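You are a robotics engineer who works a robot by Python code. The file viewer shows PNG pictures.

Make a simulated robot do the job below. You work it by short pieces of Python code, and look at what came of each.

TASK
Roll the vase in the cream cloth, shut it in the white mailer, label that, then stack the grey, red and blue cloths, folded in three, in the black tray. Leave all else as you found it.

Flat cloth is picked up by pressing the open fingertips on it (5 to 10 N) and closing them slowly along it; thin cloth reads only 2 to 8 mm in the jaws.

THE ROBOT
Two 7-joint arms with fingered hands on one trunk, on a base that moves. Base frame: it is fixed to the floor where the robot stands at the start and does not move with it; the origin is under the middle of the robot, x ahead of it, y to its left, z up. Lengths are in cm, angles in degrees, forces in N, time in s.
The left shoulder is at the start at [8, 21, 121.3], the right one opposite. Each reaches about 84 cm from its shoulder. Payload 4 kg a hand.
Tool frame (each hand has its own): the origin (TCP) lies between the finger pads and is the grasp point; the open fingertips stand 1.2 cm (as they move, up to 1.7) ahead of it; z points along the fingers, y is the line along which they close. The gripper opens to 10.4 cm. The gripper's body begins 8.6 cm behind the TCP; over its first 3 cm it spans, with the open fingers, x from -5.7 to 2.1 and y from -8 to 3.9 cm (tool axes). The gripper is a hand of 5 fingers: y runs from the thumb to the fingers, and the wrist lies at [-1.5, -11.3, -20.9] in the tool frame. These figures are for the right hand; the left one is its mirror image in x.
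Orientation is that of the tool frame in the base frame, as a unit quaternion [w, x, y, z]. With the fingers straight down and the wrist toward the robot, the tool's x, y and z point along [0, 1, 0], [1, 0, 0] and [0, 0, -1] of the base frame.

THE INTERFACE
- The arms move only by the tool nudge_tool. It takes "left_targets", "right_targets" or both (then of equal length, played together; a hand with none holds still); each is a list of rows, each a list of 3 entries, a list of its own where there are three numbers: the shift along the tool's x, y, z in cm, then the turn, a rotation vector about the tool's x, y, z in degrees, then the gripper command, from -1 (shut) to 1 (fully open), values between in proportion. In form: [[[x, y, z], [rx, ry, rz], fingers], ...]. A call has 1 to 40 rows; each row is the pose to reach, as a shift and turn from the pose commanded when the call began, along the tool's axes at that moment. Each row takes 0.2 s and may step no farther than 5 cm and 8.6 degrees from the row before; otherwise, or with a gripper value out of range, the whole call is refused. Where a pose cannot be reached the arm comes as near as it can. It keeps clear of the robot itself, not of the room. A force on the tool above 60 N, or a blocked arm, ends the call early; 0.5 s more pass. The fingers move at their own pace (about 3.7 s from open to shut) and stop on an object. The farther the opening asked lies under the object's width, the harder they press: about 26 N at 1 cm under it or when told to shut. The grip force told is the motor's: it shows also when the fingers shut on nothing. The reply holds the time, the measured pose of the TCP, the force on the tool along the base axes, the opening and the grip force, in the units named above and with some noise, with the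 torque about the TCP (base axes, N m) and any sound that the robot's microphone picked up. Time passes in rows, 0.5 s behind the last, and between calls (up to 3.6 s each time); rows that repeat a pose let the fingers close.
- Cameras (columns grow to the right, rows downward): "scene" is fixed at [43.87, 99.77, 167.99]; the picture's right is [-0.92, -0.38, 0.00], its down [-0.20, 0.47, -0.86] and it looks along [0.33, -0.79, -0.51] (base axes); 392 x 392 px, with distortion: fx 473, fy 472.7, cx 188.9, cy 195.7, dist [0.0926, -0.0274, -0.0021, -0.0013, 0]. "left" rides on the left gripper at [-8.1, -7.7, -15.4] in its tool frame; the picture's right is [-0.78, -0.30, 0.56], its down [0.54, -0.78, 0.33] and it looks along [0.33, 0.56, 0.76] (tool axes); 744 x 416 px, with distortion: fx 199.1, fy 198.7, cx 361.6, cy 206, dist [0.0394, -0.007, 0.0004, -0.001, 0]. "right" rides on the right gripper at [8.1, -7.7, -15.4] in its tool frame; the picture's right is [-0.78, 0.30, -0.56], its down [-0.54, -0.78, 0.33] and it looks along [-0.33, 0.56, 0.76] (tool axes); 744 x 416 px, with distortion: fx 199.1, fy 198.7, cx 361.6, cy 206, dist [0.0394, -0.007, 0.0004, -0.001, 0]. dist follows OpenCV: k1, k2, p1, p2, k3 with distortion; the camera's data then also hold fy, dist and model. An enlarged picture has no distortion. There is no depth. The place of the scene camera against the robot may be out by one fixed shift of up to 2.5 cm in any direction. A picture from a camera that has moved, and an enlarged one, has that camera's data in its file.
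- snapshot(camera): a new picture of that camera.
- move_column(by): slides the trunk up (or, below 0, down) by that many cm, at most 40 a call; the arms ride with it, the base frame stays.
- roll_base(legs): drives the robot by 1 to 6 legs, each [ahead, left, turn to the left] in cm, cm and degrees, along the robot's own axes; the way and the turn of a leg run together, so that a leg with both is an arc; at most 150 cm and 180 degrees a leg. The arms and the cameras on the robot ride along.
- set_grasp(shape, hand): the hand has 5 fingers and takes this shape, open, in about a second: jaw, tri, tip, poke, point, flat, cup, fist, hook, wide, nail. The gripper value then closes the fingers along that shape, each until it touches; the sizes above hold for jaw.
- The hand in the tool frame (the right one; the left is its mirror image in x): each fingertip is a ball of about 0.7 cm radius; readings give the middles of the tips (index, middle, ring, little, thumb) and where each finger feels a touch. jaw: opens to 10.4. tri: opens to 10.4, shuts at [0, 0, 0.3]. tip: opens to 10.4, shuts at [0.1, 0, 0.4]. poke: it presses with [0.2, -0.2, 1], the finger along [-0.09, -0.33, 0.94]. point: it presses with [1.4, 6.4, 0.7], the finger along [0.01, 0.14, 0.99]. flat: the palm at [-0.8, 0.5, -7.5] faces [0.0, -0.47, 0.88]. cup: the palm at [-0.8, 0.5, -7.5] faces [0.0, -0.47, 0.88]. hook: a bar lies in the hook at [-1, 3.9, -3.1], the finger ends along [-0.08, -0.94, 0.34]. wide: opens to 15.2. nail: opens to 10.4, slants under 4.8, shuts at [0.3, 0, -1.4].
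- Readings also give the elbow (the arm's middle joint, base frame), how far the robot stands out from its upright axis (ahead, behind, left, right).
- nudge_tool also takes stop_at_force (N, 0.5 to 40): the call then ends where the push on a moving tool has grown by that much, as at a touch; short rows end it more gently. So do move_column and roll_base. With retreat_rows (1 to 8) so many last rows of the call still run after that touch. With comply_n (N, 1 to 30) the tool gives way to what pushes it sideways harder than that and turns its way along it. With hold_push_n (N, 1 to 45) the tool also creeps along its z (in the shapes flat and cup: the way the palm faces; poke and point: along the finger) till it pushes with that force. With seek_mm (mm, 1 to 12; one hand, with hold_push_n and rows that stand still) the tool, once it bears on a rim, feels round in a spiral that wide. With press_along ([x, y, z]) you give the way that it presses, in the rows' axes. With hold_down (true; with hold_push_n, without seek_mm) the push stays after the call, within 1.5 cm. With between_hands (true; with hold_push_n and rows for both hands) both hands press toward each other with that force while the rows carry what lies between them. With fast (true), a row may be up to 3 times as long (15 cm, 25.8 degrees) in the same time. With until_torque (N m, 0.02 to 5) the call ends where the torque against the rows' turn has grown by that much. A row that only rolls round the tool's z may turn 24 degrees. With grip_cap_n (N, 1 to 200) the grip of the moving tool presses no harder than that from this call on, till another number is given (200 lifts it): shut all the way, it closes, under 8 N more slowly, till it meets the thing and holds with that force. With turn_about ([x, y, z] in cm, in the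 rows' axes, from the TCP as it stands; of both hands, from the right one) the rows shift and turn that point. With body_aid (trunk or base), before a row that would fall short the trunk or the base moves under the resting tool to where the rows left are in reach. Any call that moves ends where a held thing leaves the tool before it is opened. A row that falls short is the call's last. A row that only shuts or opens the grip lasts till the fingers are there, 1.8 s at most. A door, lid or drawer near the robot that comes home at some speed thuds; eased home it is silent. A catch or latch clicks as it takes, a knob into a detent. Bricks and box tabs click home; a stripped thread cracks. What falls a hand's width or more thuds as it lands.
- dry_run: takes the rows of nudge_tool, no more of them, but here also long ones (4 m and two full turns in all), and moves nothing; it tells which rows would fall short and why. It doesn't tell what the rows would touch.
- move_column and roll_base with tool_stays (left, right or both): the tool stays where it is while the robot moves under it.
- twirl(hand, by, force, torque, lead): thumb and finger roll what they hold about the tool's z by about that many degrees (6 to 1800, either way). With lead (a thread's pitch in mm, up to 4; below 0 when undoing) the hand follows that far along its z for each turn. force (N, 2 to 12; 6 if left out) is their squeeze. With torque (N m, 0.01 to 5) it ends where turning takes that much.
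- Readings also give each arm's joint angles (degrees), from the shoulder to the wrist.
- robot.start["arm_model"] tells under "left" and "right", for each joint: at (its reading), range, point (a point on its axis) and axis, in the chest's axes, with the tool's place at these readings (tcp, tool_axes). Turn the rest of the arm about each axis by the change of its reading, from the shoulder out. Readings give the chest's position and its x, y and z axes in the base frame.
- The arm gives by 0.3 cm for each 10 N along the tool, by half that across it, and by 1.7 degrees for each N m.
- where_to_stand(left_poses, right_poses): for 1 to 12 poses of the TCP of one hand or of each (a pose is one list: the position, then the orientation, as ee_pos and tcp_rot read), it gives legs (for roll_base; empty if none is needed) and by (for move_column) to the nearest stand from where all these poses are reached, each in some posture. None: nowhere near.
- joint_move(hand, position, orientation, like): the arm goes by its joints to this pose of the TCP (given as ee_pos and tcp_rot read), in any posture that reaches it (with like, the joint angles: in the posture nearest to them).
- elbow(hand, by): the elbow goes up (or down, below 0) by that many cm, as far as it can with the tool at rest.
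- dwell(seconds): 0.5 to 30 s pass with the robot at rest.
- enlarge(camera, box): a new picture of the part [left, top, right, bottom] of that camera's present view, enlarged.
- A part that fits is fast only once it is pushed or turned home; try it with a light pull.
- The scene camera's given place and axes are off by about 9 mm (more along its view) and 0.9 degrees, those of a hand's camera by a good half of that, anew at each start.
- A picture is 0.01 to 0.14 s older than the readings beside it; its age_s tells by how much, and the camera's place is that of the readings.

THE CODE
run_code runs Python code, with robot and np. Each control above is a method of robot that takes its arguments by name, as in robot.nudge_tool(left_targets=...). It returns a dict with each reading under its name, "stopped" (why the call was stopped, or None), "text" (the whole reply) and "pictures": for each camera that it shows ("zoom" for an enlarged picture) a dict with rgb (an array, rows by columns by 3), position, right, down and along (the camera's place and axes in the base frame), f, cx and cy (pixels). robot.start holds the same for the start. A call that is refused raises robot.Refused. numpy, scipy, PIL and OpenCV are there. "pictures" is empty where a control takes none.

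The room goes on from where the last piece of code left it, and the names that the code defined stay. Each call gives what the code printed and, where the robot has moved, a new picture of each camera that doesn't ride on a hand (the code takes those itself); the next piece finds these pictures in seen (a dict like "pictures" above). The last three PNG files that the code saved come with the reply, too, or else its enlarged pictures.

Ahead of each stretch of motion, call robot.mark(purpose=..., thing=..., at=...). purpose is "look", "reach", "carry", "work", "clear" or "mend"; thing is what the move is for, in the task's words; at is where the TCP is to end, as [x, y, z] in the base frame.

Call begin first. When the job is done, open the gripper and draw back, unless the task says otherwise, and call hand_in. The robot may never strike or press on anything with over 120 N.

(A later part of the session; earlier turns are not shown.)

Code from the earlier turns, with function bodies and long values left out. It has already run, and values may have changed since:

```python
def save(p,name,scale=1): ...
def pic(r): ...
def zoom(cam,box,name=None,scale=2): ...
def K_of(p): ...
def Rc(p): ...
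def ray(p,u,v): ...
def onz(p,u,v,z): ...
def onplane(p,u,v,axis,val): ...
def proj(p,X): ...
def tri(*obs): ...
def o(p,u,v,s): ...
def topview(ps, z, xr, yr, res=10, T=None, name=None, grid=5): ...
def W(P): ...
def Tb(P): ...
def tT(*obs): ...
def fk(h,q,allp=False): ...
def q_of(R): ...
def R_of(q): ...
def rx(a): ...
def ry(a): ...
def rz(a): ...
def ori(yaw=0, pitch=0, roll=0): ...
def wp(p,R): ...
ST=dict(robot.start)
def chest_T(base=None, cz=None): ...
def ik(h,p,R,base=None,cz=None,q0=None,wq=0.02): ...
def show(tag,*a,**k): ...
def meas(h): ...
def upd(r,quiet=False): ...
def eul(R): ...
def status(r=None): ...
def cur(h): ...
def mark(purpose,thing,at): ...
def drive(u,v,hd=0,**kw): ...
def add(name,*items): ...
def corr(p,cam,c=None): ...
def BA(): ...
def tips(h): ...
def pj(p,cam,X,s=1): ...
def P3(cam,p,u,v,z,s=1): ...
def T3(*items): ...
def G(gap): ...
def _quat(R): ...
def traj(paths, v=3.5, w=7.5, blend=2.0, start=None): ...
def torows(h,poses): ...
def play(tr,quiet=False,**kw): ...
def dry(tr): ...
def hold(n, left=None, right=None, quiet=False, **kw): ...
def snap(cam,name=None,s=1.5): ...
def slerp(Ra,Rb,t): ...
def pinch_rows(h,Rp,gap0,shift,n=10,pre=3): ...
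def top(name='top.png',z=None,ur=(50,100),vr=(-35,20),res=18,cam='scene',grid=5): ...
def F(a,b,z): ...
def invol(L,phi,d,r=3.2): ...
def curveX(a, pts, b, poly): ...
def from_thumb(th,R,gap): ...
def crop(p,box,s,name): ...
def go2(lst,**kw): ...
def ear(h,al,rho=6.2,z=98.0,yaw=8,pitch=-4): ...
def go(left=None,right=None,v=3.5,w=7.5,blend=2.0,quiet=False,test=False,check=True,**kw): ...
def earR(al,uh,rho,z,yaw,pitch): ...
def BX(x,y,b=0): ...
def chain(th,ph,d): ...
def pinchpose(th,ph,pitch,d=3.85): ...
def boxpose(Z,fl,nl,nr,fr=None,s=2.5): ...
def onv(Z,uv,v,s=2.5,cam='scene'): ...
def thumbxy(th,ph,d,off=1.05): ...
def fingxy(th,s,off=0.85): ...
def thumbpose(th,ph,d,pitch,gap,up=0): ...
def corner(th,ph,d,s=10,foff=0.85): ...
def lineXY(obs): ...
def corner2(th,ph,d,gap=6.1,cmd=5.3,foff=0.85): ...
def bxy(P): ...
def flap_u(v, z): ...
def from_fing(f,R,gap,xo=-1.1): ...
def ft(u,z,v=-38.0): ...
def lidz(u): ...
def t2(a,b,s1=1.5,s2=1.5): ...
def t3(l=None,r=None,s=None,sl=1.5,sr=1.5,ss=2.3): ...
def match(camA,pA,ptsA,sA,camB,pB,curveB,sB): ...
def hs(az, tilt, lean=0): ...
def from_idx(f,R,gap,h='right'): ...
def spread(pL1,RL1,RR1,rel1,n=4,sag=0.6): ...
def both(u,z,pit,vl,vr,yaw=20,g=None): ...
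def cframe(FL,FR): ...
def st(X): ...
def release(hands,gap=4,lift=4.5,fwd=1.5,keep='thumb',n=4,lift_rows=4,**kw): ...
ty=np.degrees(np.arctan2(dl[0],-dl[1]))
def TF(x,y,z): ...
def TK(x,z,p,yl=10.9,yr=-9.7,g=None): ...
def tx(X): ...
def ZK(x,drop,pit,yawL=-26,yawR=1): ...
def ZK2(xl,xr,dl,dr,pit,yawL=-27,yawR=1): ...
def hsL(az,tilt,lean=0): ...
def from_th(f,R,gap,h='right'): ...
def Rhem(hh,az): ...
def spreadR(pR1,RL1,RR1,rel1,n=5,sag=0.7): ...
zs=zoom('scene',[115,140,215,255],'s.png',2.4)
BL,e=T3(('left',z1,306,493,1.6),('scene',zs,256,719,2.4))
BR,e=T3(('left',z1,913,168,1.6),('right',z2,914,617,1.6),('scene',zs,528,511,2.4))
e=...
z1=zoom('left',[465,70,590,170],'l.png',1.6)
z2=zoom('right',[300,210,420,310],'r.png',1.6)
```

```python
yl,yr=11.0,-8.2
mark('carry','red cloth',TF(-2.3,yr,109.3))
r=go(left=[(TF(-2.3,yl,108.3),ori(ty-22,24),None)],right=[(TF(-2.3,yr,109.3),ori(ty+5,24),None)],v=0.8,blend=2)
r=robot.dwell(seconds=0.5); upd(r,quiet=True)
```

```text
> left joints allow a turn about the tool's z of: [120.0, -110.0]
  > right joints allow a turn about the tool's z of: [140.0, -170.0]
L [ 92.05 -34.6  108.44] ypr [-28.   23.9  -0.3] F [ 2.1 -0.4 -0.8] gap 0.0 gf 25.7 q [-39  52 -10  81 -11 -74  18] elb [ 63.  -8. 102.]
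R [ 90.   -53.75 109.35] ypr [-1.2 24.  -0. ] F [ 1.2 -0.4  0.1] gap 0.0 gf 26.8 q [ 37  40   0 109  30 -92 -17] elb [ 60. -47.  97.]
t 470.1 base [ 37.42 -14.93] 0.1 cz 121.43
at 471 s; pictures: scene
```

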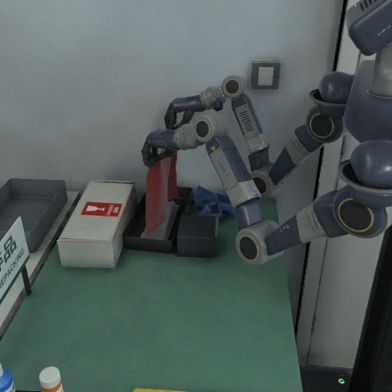

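```python
zs=zoom('scene',[115,150,215,255],'s.png',2.4)
z1=zoom('left',[400,220,610,380],'l.png',1.6)
z2=zoom('right',[40,220,300,370],'r.png',1.6)
```

```text
at 471 s; pictures: s.png, l.png, r.png
```

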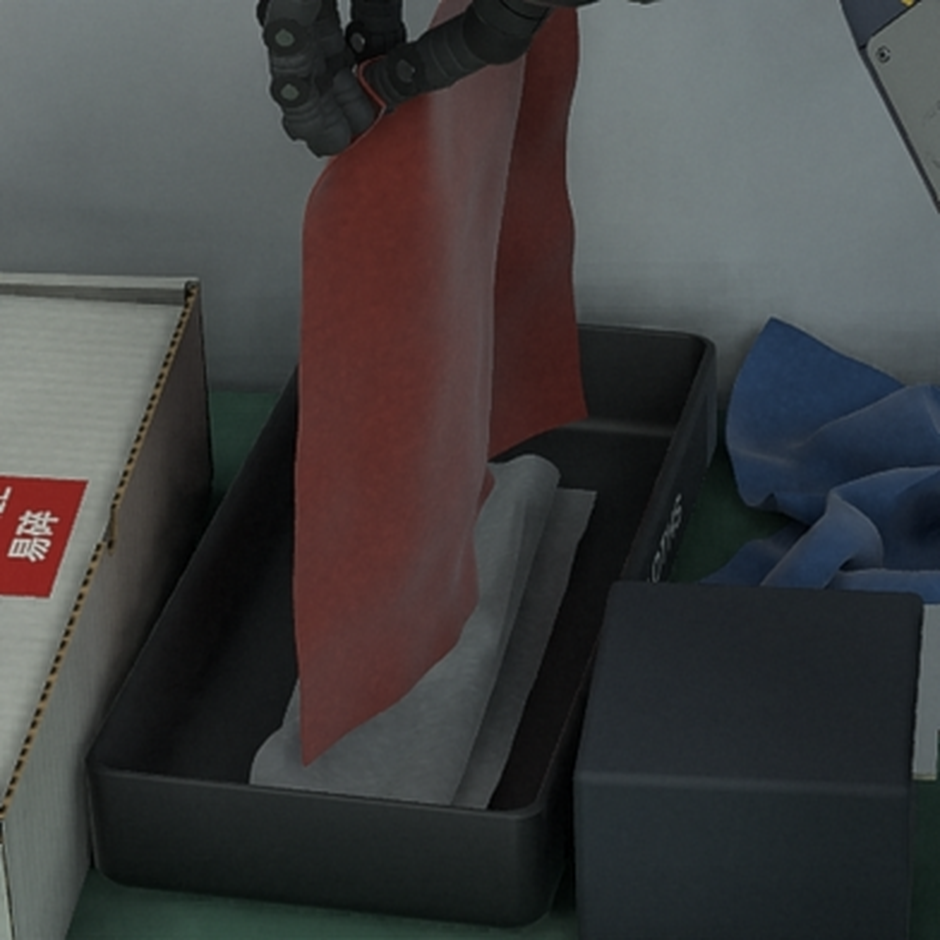

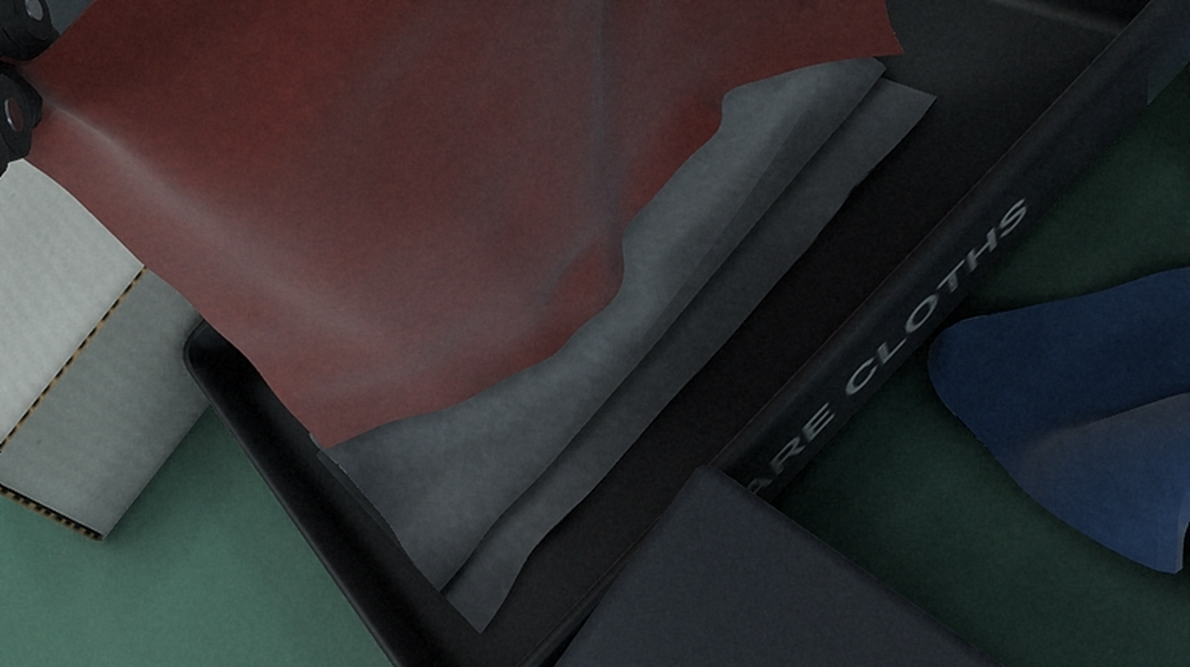

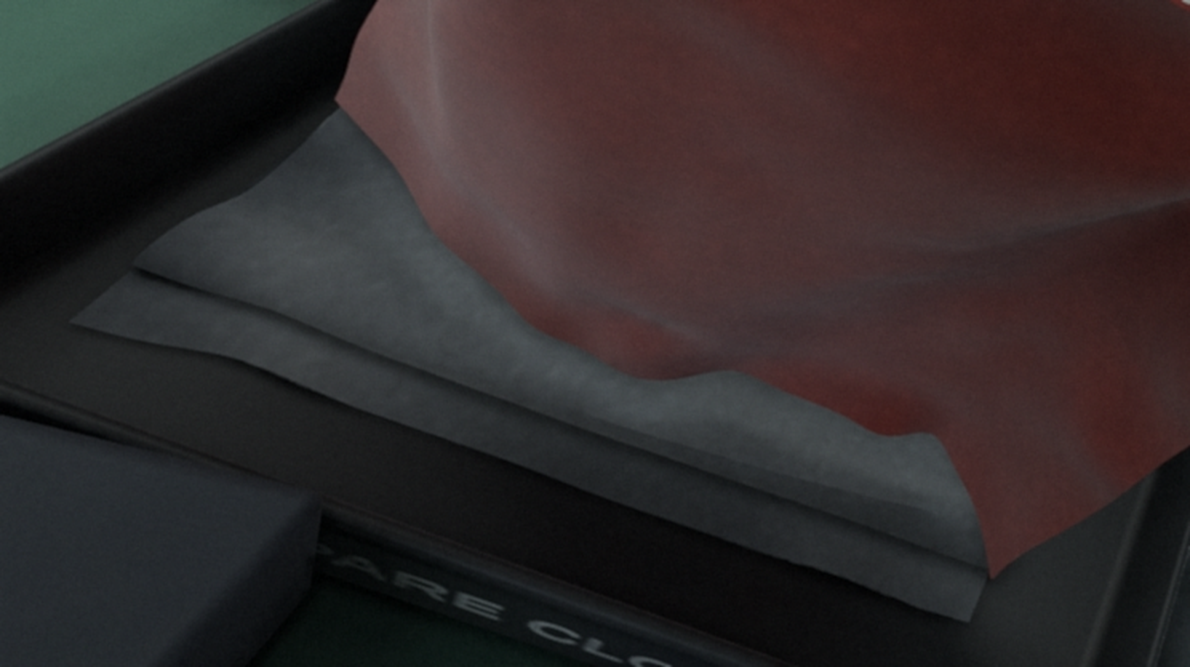

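```python
BL,e=T3(('left',z1,322,450,1.6),('right',z2,335,100,1.6),('scene',zs,305,766,2.4)); print('BL',tx(BL).round(2),e)
print(tx(T3(('left',z1,322,450,1.6),('scene',zs,305,766,2.4))[0]).round(2))
BR,e=T3(('left',z1,905,52,1.6),('right',z2,992,579,1.6),('scene',zs,588,416,2.4)); print('BR',tx(BR).round(2),e)
for a,b,s_ in [((445,409),(440,242),(398,703)),((553,354),(530,322),(460,640)),((620,288),(660,380),(478,600)),((720,125),(890,436),(494,482))]:
    X,e=T3(('left',z1,*a,1.6),('right',z2,*b,1.6),('scene',zs,*s_,2.4)); print(tx(X).round(1),np.round(e,2))
for a,b in [((483,633),(70,322)),((937,97),(968,621))]:
    print('grey',tx(T3(('left',z1,*a,1.6),('right',z2,*b,1.6))[0]).round(1),tx(P3('left',z1,*a,80.6,1.6)).round(1),tx(P3('right',z2,*b,80.6,1.6)).round(1))
```

```text
BL [ 0.83 13.71 84.31] [0.15, 0.11, 0.08]
[ 0.89 13.61 84.2 ]
BR [ -3.48 -10.52  84.43] [0.3, 0.23, 0.14]
[-1.1  9.  83.9] [0.19 0.09 0.1 ]
[-2.3  5.2 84.3] [0.29 0.27 0.19]
[-2.   1.6 83.6] [0.15 0.17 0.17]
[-1.  -5.3 84.3] [0.26 0.21 0.16]
grey [-5.5 13.4 82.2] [-5.  13.6 80.6] [-5.  14.  80.6]
grey [ -4.2 -10.6  82.6] [ -3.5 -11.7  80.6] [ -3.5 -11.1  80.6]
at 471 s; pictures: none, as the robot has not moved
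```

```python
zf=81.7; LhL,LhR=24.2,25.2; yl,yr=10.6,-8.5
ks=[ZK2(-5.6,-3.3,-0.4,-0.7,24,-15,5),ZK2(-4.5,-2.5,0.6,0.4,24,-16,5),ZK2(0.0,1.3,3.1,3.0,24,-21,4),ZK2(5.4,6.0,8.0,8.0,24,-27,2)]
mark('work','red cloth',ks[-1][1][0])
r=go(left=[k[0] for k in ks],right=[k[1] for k in ks],v=[1.0,0.9,1.2,1.3],blend=2)
zs=zoom('scene',[115,175,195,255],'s.png',2.4)
zb=snap('right','r.png',1.5); za=snap('left','l.png',1.5)
```

```text
> left joints allow a turn about the tool's z of: [80.0, -80.0]
  > right joints allow a turn about the tool's z of: [200.0, -160.0]
L [ 99.61 -35.86  98.03] ypr [-33.1  24.1   0. ] F [-0.8  0.5  0.1] gap 0.0 gf 25.9 q [-33  51 -10  59  -2 -49  11] elb [ 64.  -6. 101.]
R [ 98.22 -54.94  98.94] ypr [-4.2 24.2  0.1] F [0.3 0.2 1.2] gap 0.0 gf 26.0 q [ 31  33  -2  90  25 -66 -22] elb [ 58. -44.  95.]
t 474.6 base [ 37.42 -14.93] 0.1 cz 121.43
at 475 s; pictures: scene, s.png, r.png, l.png
```

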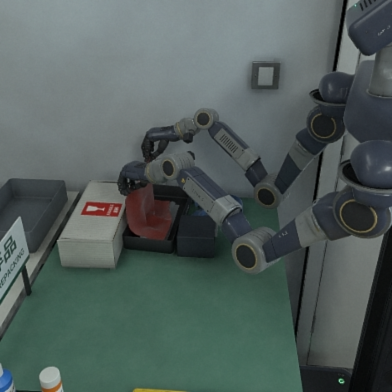

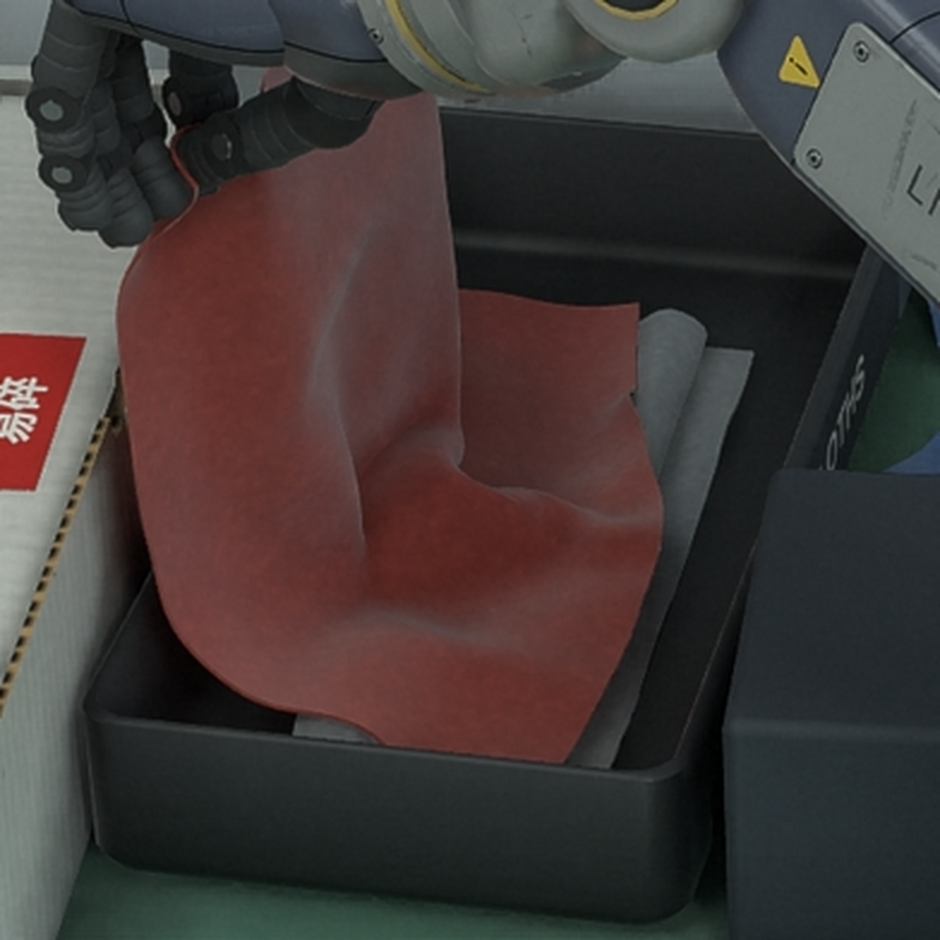

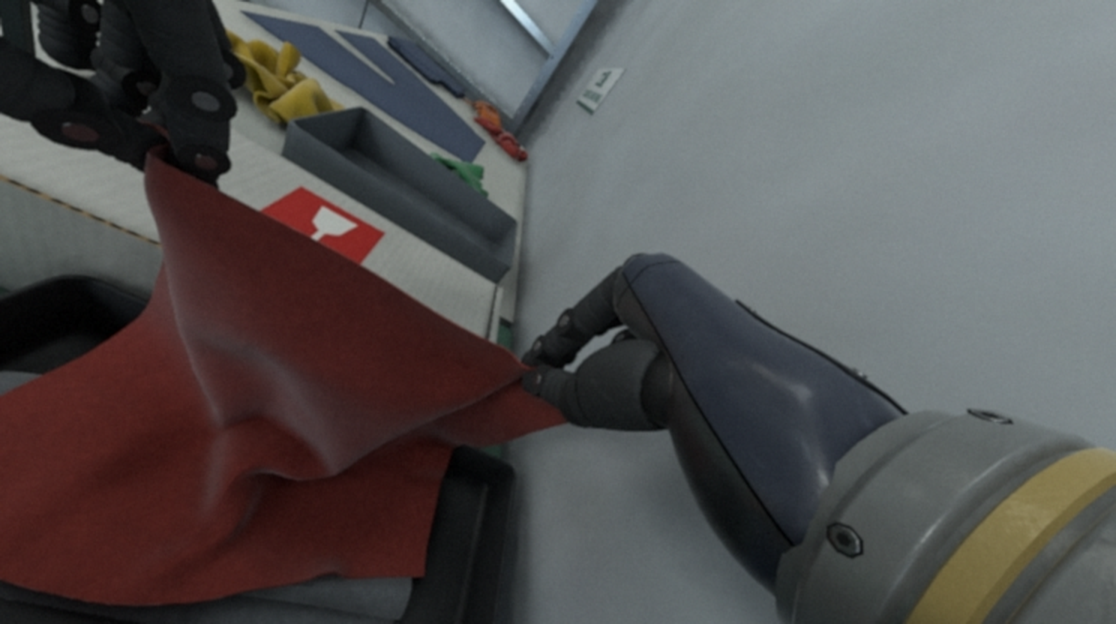

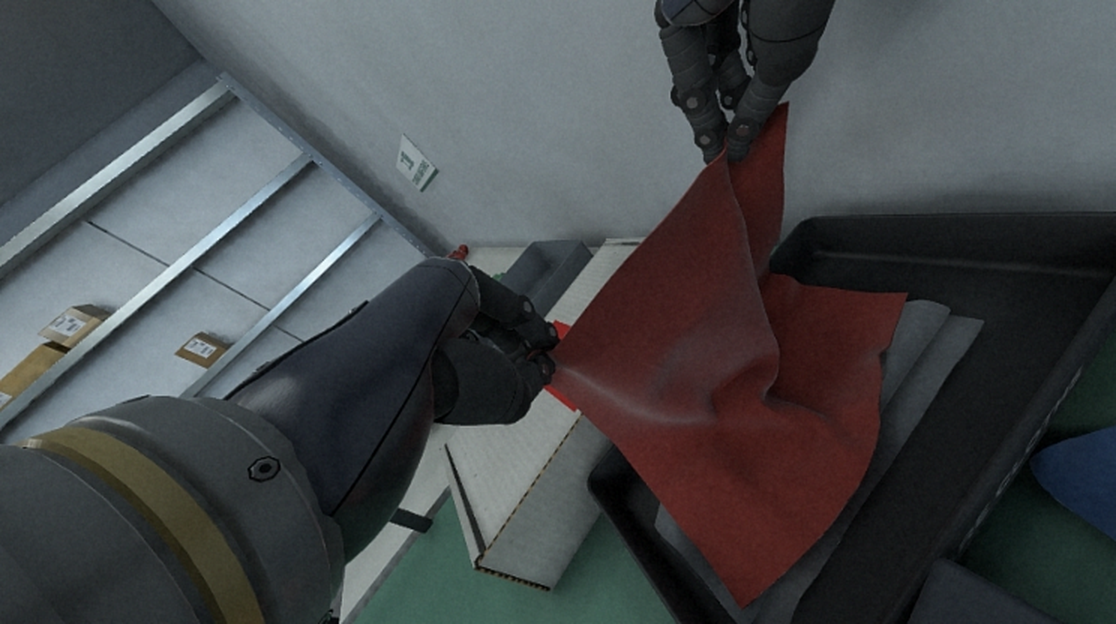

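```python
zs=zoom('scene',[115,175,195,255],'s.png',2.4)
zb=snap('right'); za=snap('left')
for nm,l,r_,s_ in [('BR',(907,293),(423,577),(639,303)),('hem kink',(880,353),(335,574),(633,396)),('cone',(765,398),(330,475),(459,466)),('cone2',(715,420),(222,425),None),('edge far',(775,273),None,None),('top R corner',(788,102),None,None)]:
    if r_ is None: print(nm,tx(P3('left',za,*l,82,1.5)).round(1)); continue
    X,e=t3(l=l,r=r_,s=s_,ss=2.4); print(nm,tx(X).round(1),e)
for p in [(745,606),(790,560),(835,520),(865,470),(880,420),(880,353),(907,293),(850,290),(800,282)]: print(p,tx(P3('left',za,*p,82,1.5)).round(1))
z1=zoom('left',[440,150,640,416],'l.png',1.8)
```

```text
BR [  0.  -12.   81.5] [0.3, 0.18, 0.16]
hem kink [-1.1 -6.  82. ] [0.28, 0.2, 0.2]
cone [ 3.2 -1.2 81.6] [1.5, 1.29, 0.58]
cone2 [ 3.3  4.7 84.2] [0.05, 0.05]
edge far [  9. -12.  82.]
top R corner [ 26.9 -45.8  82. ]
(745, 606) [-3.3 12.7 82. ]
(790, 560) [-3.6  8.9 82. ]
(835, 520) [-4.1  5.3 82. ]
(865, 470) [-3.8  1.8 82. ]
(880, 420) [-3.  -1.6 82. ]
(880, 353) [-1.  -6.4 82. ]
(907, 293) [ -0.1 -11.9  82. ]
(850, 290) [  2.9 -11.4  82. ]
(800, 282) [  6.5 -11.4  82. ]
at 475 s; pictures: s.png, l.png
```

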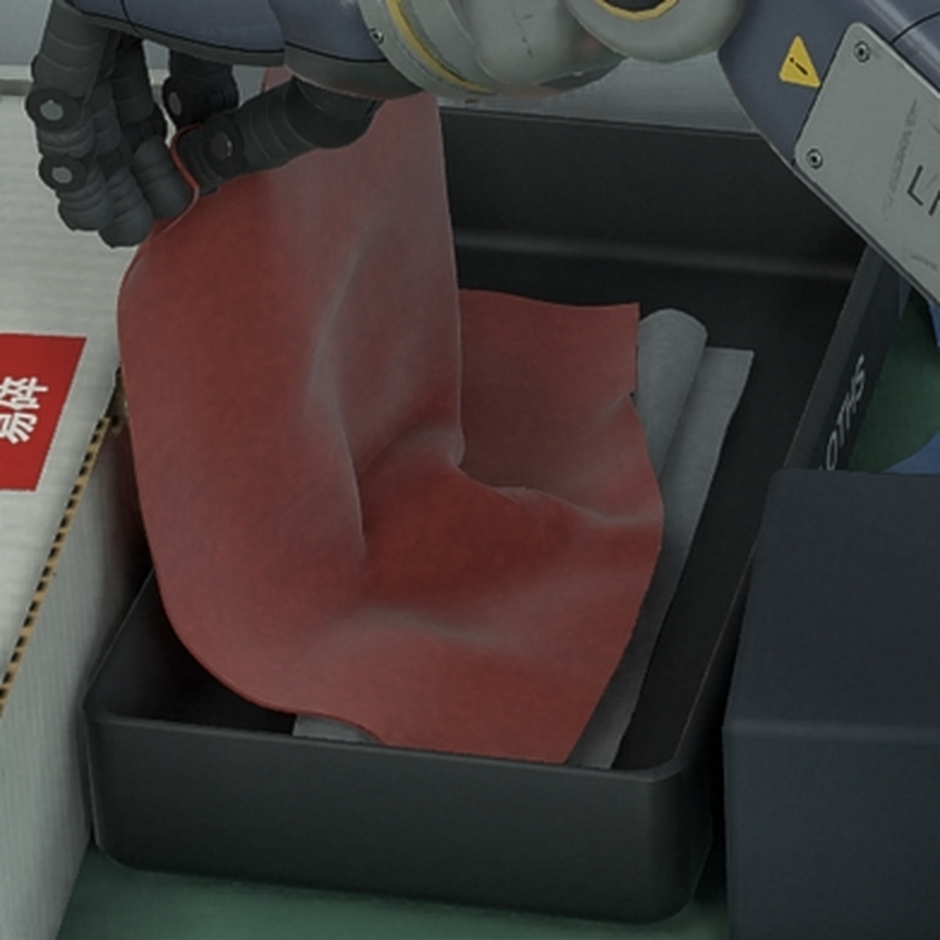

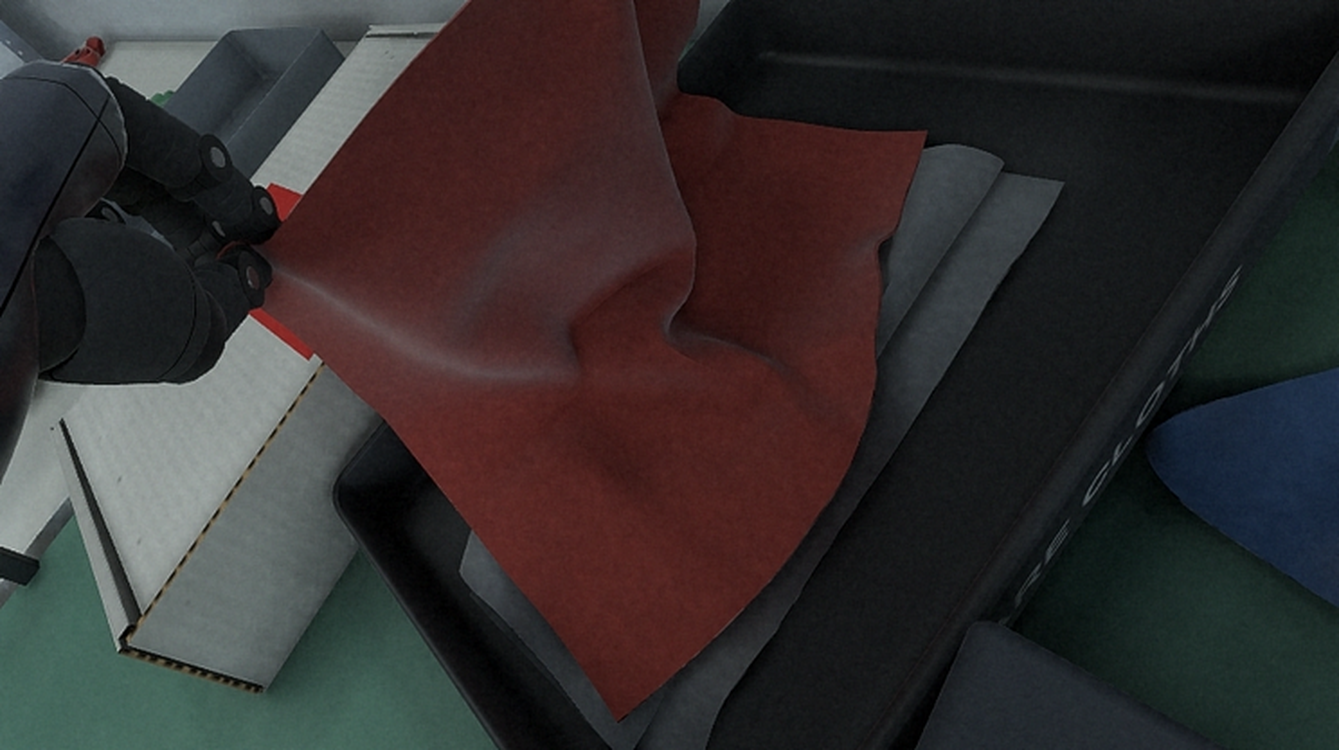

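```python
ks=[ZK2(0.0,1.3,3.1,3.0,24,-21,4),ZK2(-3.2,-2.0,0.0,0.0,24,-15,5),ZK2(-4.2,-3.3,-1.9,-1.9,24,-13,5),ZK2(-6.8,-6.0,-1.7,-1.7,24,-12,5),ZK2(-6.8,-6.0,0.3,0.3,24,-12,5)]
mark('mend','red cloth',ks[-1][1][0])
r=go(left=[k[0] for k in ks],right=[k[1] for k in ks],v=[1.6,1.6,1.2,0.9,0.7],blend=1.5)
zs=zoom('scene',[125,175,205,255],'s.png',2.4)
zb=snap('right','r.png',1.5); za=snap('left','l.png',1.5)
```

```text
> left joints allow a turn about the tool's z of: [160.0, -110.0]
  > right joints allow a turn about the tool's z of: [120.0, -190.0]
L [ 87.45 -34.46 105.7 ] ypr [-18.3  23.7  -0.1] F [1.  0.8 0.6] gap 0.0 gf 26.2 q [-45  46 -13  86 -25 -80  32] elb [60. -8. 99.]
R [ 86.27 -53.65 106.66] ypr [-1.3 24.  -0. ] F [0.2 0.2 0.5] gap 0.0 gf 26.3 q [ 39  32   2 115  33 -93 -21] elb [ 56. -45.  95.]
t 478.6 base [ 37.42 -14.93] 0.1 cz 121.43
at 479 s; pictures: scene, s.png, r.png, l.png
```

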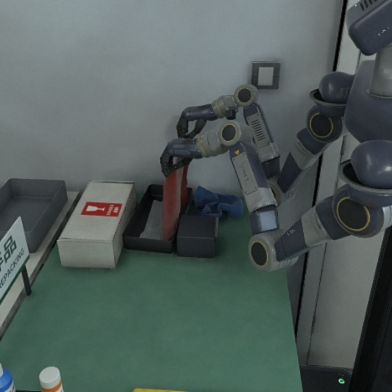

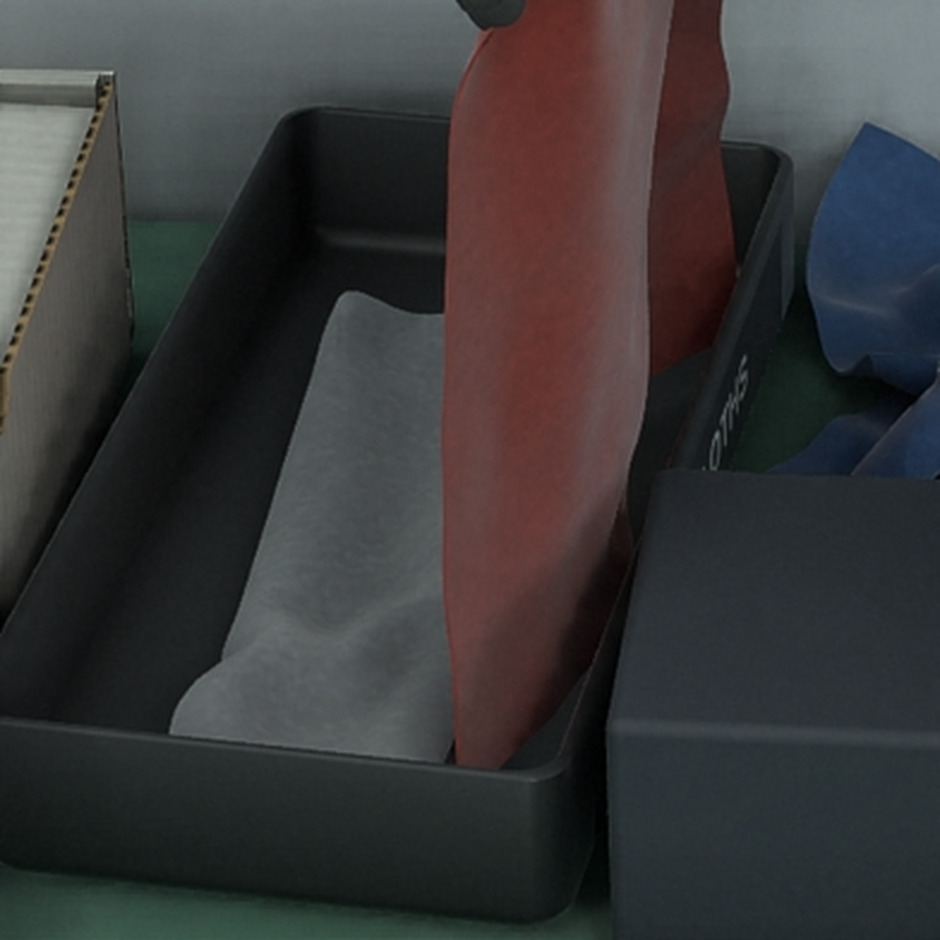

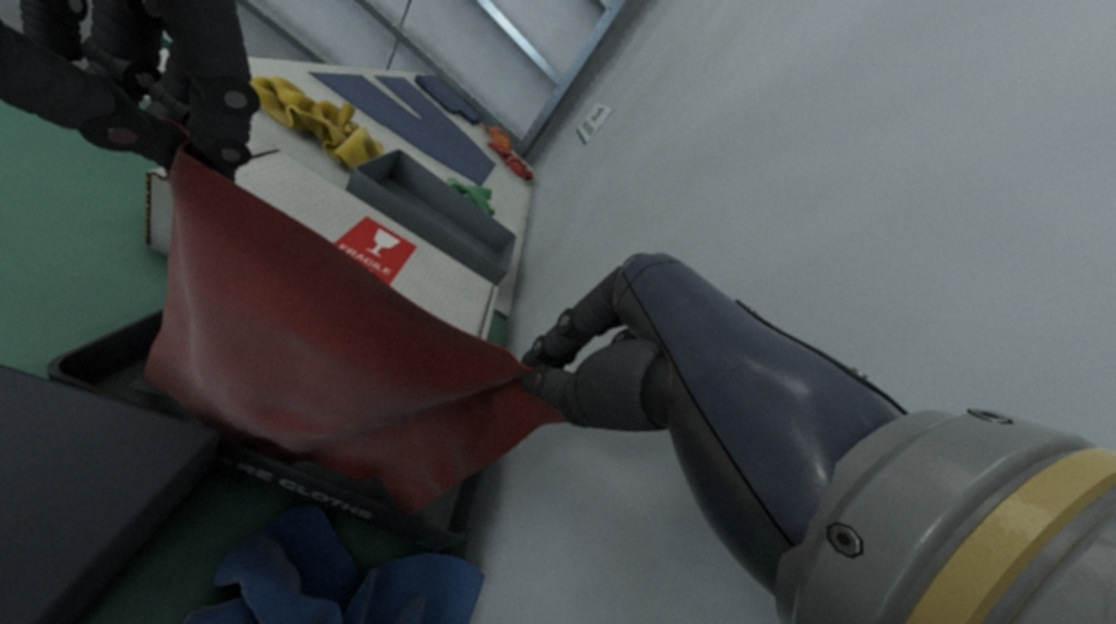

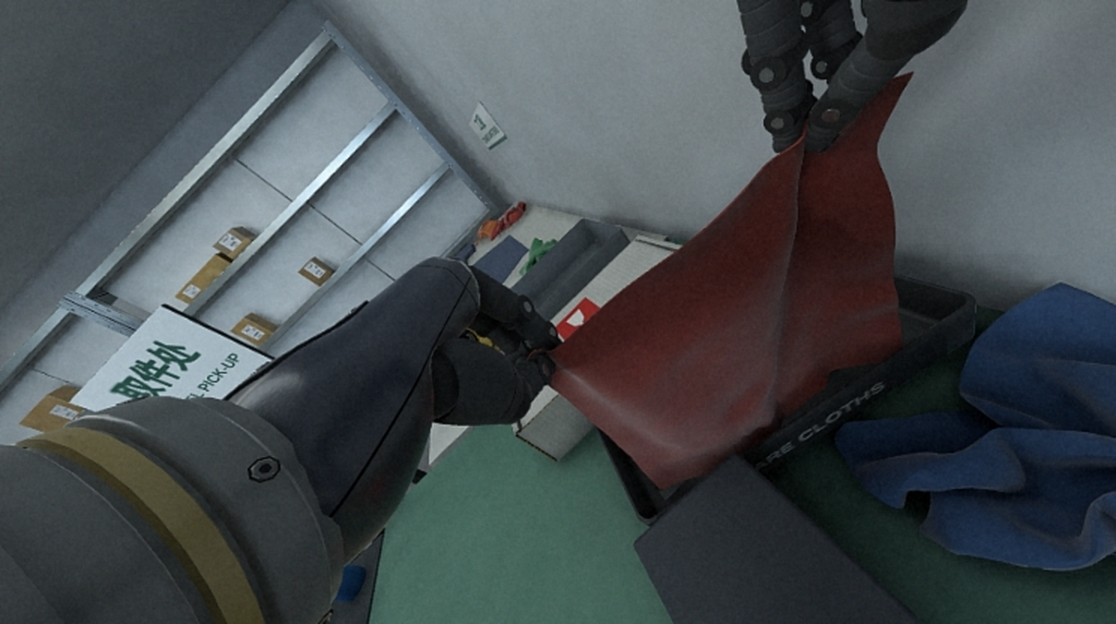

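```python
ks=[ZK2(-3.5,-2.8,0.5,0.5,24,-16,5),ZK2(0.2,1.0,1.6,1.6,24,-20,5)]
mark('work','red cloth',ks[-1][1][0])
r=go(left=[k[0] for k in ks],right=[k[1] for k in ks],v=[1.0,1.0],blend=1.5)
zs=zoom('scene',[125,175,205,255],'s.png',2.4)
zb=snap('right','r.png',1.5); za=snap('left','l.png',1.5)
```

```text
> left joints allow a turn about the tool's z of: [110.0, -90.0]
  > right joints allow a turn about the tool's z of: [140.0, -180.0]
L [ 94.41 -35.24 104.4 ] ypr [-25.9  23.9   0.1] F [-0.7 -0.7  0.1] gap 0.0 gf 25.5 q [-38  50 -10  74 -13 -67  22] elb [ 63.  -7. 101.]
R [ 93.24 -54.33 105.42] ypr [-1.3 24.  -0. ] F [0.5 0.  0.4] gap 0.0 gf 26.2 q [ 36  37  -2 102  29 -82 -20] elb [ 59. -45.  96.]
t 481.6 base [ 37.42 -14.93] 0.1 cz 121.44
at 482 s; pictures: scene, s.png, r.png, l.png
```

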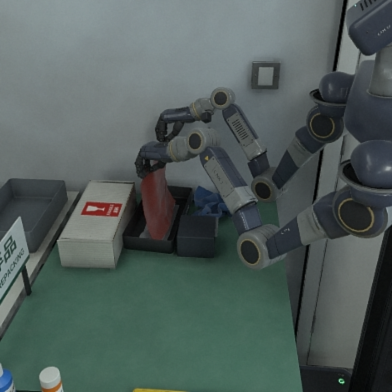

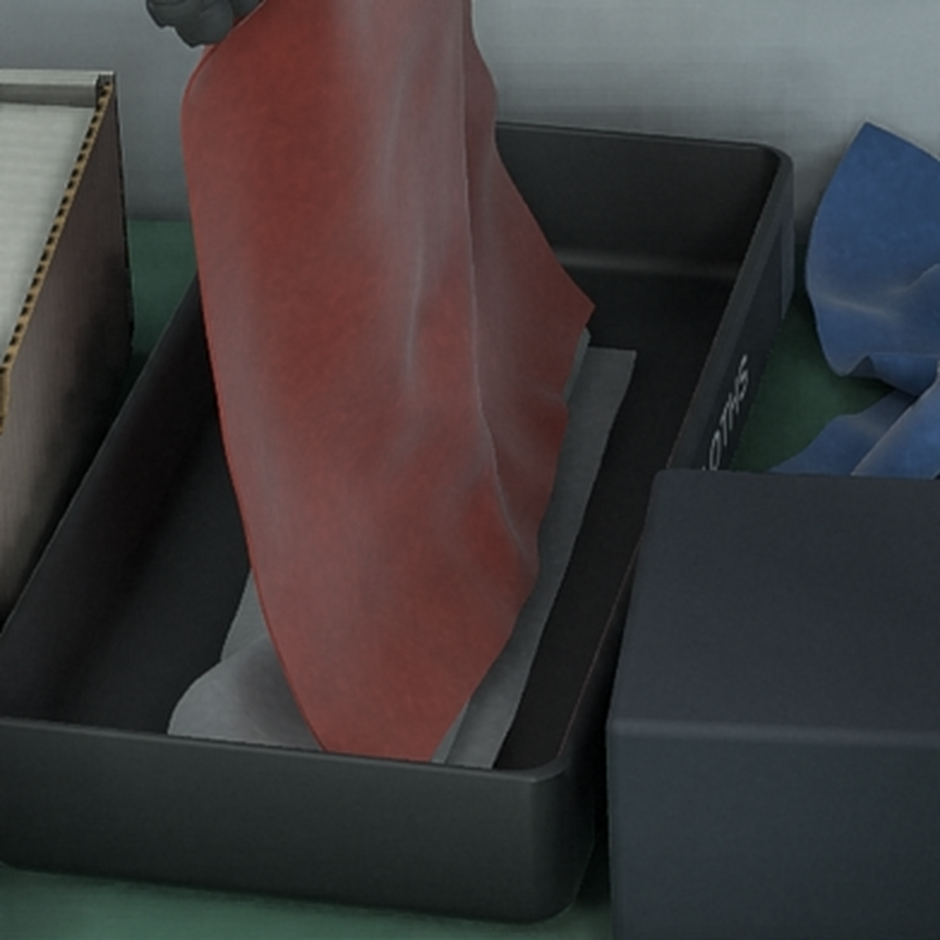

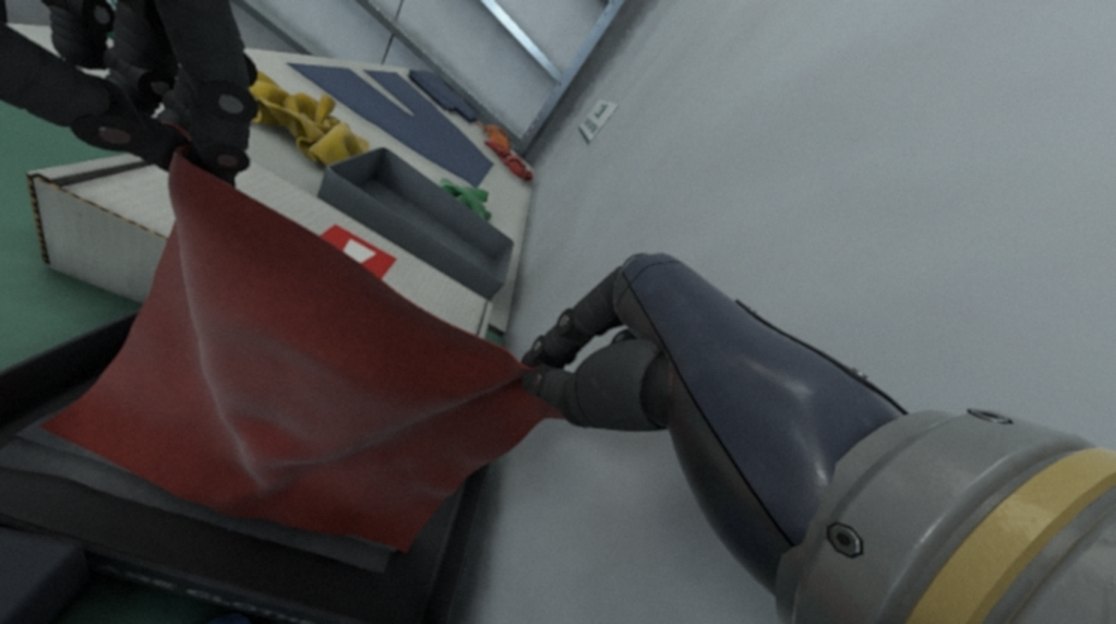

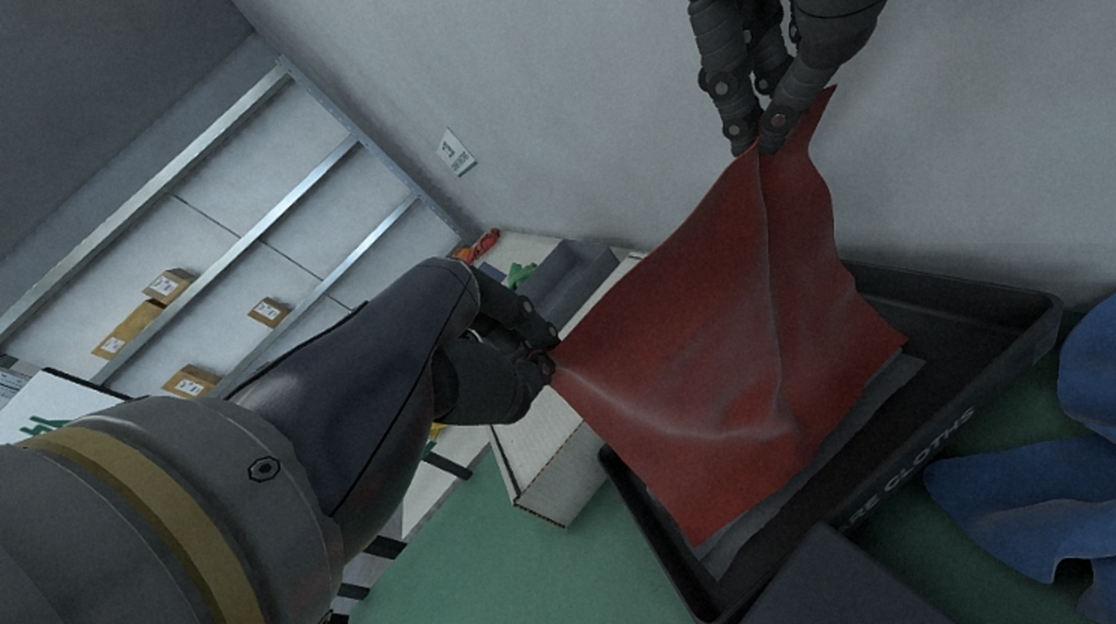

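```python
for p in [(694,545),(760,503),(810,465),(865,392),(907,341)]: print(p,tx(P3('left',za,*p,82.2,1.5)).round(1))
yl,yr=10.8,-8.8
ks=[ZK2(3.2,3.9,4.2,4.2,24,-24,4),ZK2(5.8,6.3,7.9,7.9,24,-27,2)]
mark('work','red cloth',ks[-1][1][0])
r=go(left=[k[0] for k in ks],right=[k[1] for k in ks],v=[1.1,1.1],blend=1.5)
zs=zoom('scene',[115,175,195,255],'s.png',2.4)
zb=snap('right','r.png',1.5); za=snap('left','l.png',1.5)
```

```text
(694, 545) [-2.9 13.2 82.2]
(760, 503) [-3.8  6.6 82.2]
(810, 465) [-4.1  1.5 82.2]
(865, 392) [-3.  -6.3 82.2]
(907, 341) [ -2.3 -12.   82.2]
  > left joints allow a turn about the tool's z of: [80.0, -80.0]
  > right joints allow a turn about the tool's z of: [190.0, -160.0]
L [100.06 -35.66  98.11] ypr [-32.9  24.2   0.2] F [-1.   0.7  1. ] gap 0.0 gf 25.8 q [-33  51 -10  59  -2 -48  10] elb [ 64.  -6. 101.]
R [ 98.46 -55.19  99.04] ypr [-3.9 24.  -0.1] F [0.2 1.1 0.8] gap 0.0 gf 25.8 q [ 32  34  -3  90  25 -66 -22] elb [ 58. -44.  96.]
t 484.1 base [ 37.42 -14.93] 0.1 cz 121.44
at 484 s; pictures: scene, s.png, r.png, l.png
```

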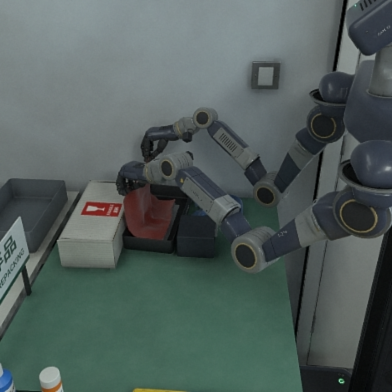

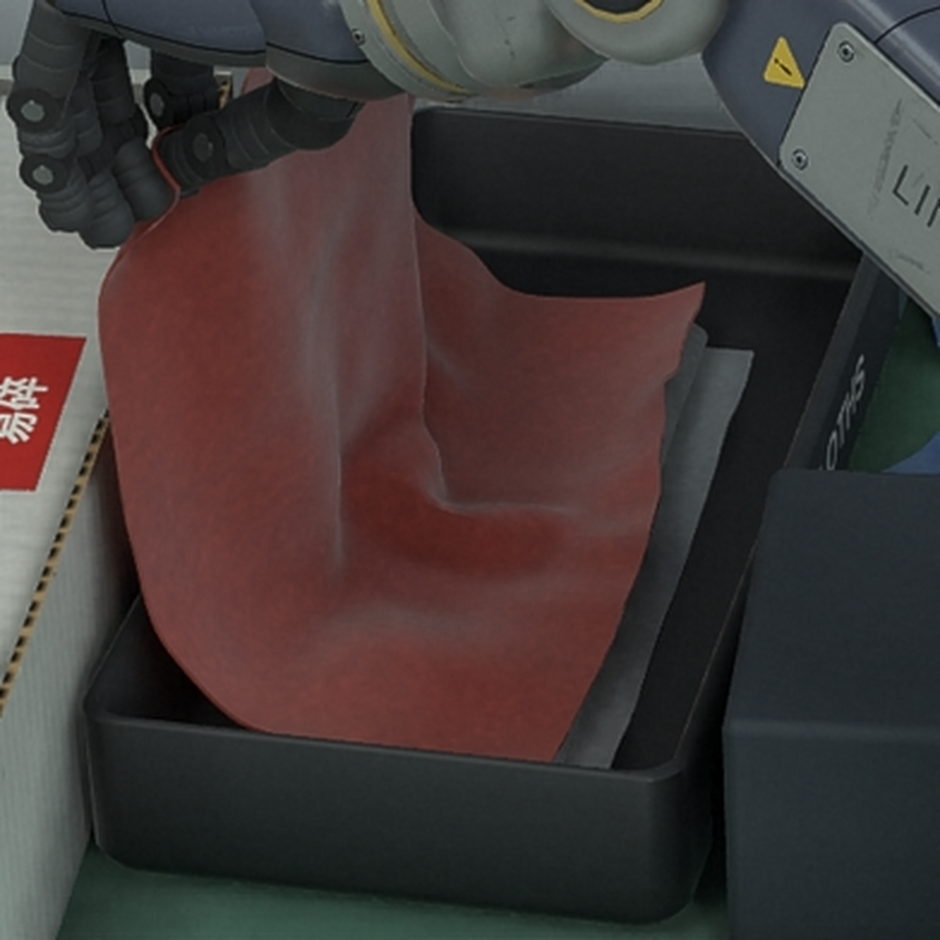

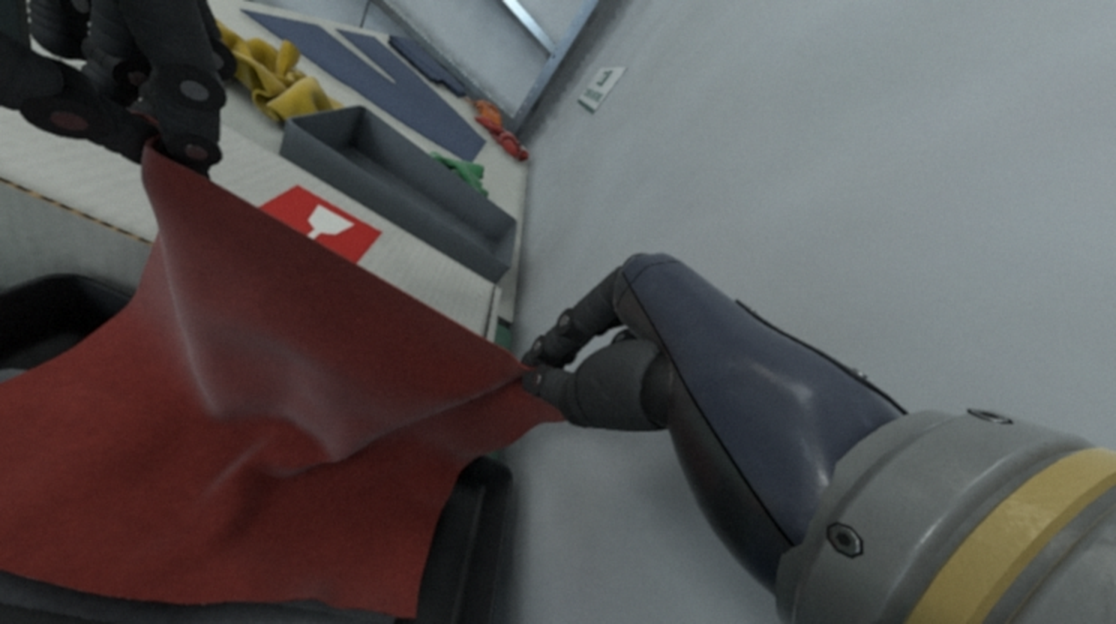

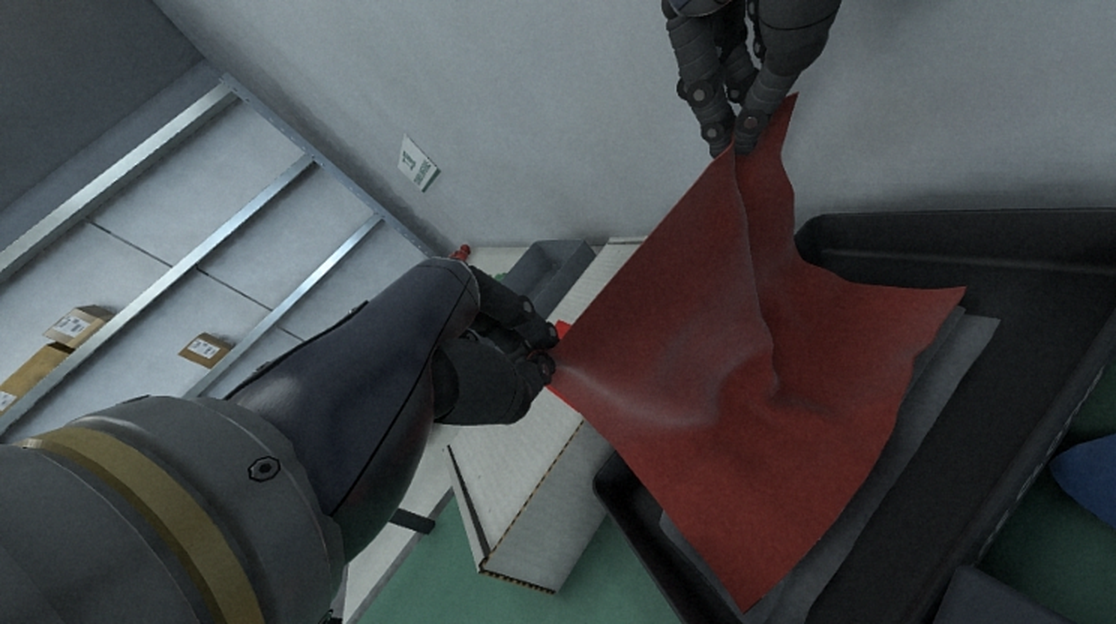

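```python
ks=[ZK2(5.6,6.0,8.6,8.6,24,-27,2),ZK2(2.5,3.0,9.6,9.6,23,-26,2),ZK2(-0.6,0.0,12.0,12.0,21,-25,2),ZK2(-4.0,-3.4,15.4,15.4,18,-24,2)]
mark('work','red cloth',ks[-1][1][0])
r=go(left=[k[0] for k in ks],right=[k[1] for k in ks],v=[0.7,1.2,1.2,1.2],blend=1.5)
zs=zoom('scene',[120,185,190,255],'s.png',2.4)
zb=snap('right','r.png',1.5); za=snap('left','l.png',1.5)
```

```text
> left joints allow a turn about the tool's z of: [110.0, -100.0]
  > right joints allow a turn about the tool's z of: [160.0, -180.0]
L [ 90.27 -34.65  90.62] ypr [-30.3  18.1   0.1] F [-0.5  2.3  1.3] gap 0.0 gf 25.8 q [-38  35 -11  74 -12 -56  22] elb [58. -3. 96.]
R [ 88.82 -54.26  91.62] ypr [-4.  18.2 -0.3] F [1.  0.4 0.5] gap 0.0 gf 26.1 q [ 37  16  -1 102  27 -69 -29] elb [ 50. -40.  92.]
t 487.3 base [ 37.42 -14.93] 0.1 cz 121.44
at 488 s; pictures: scene, s.png, r.png, l.png
```

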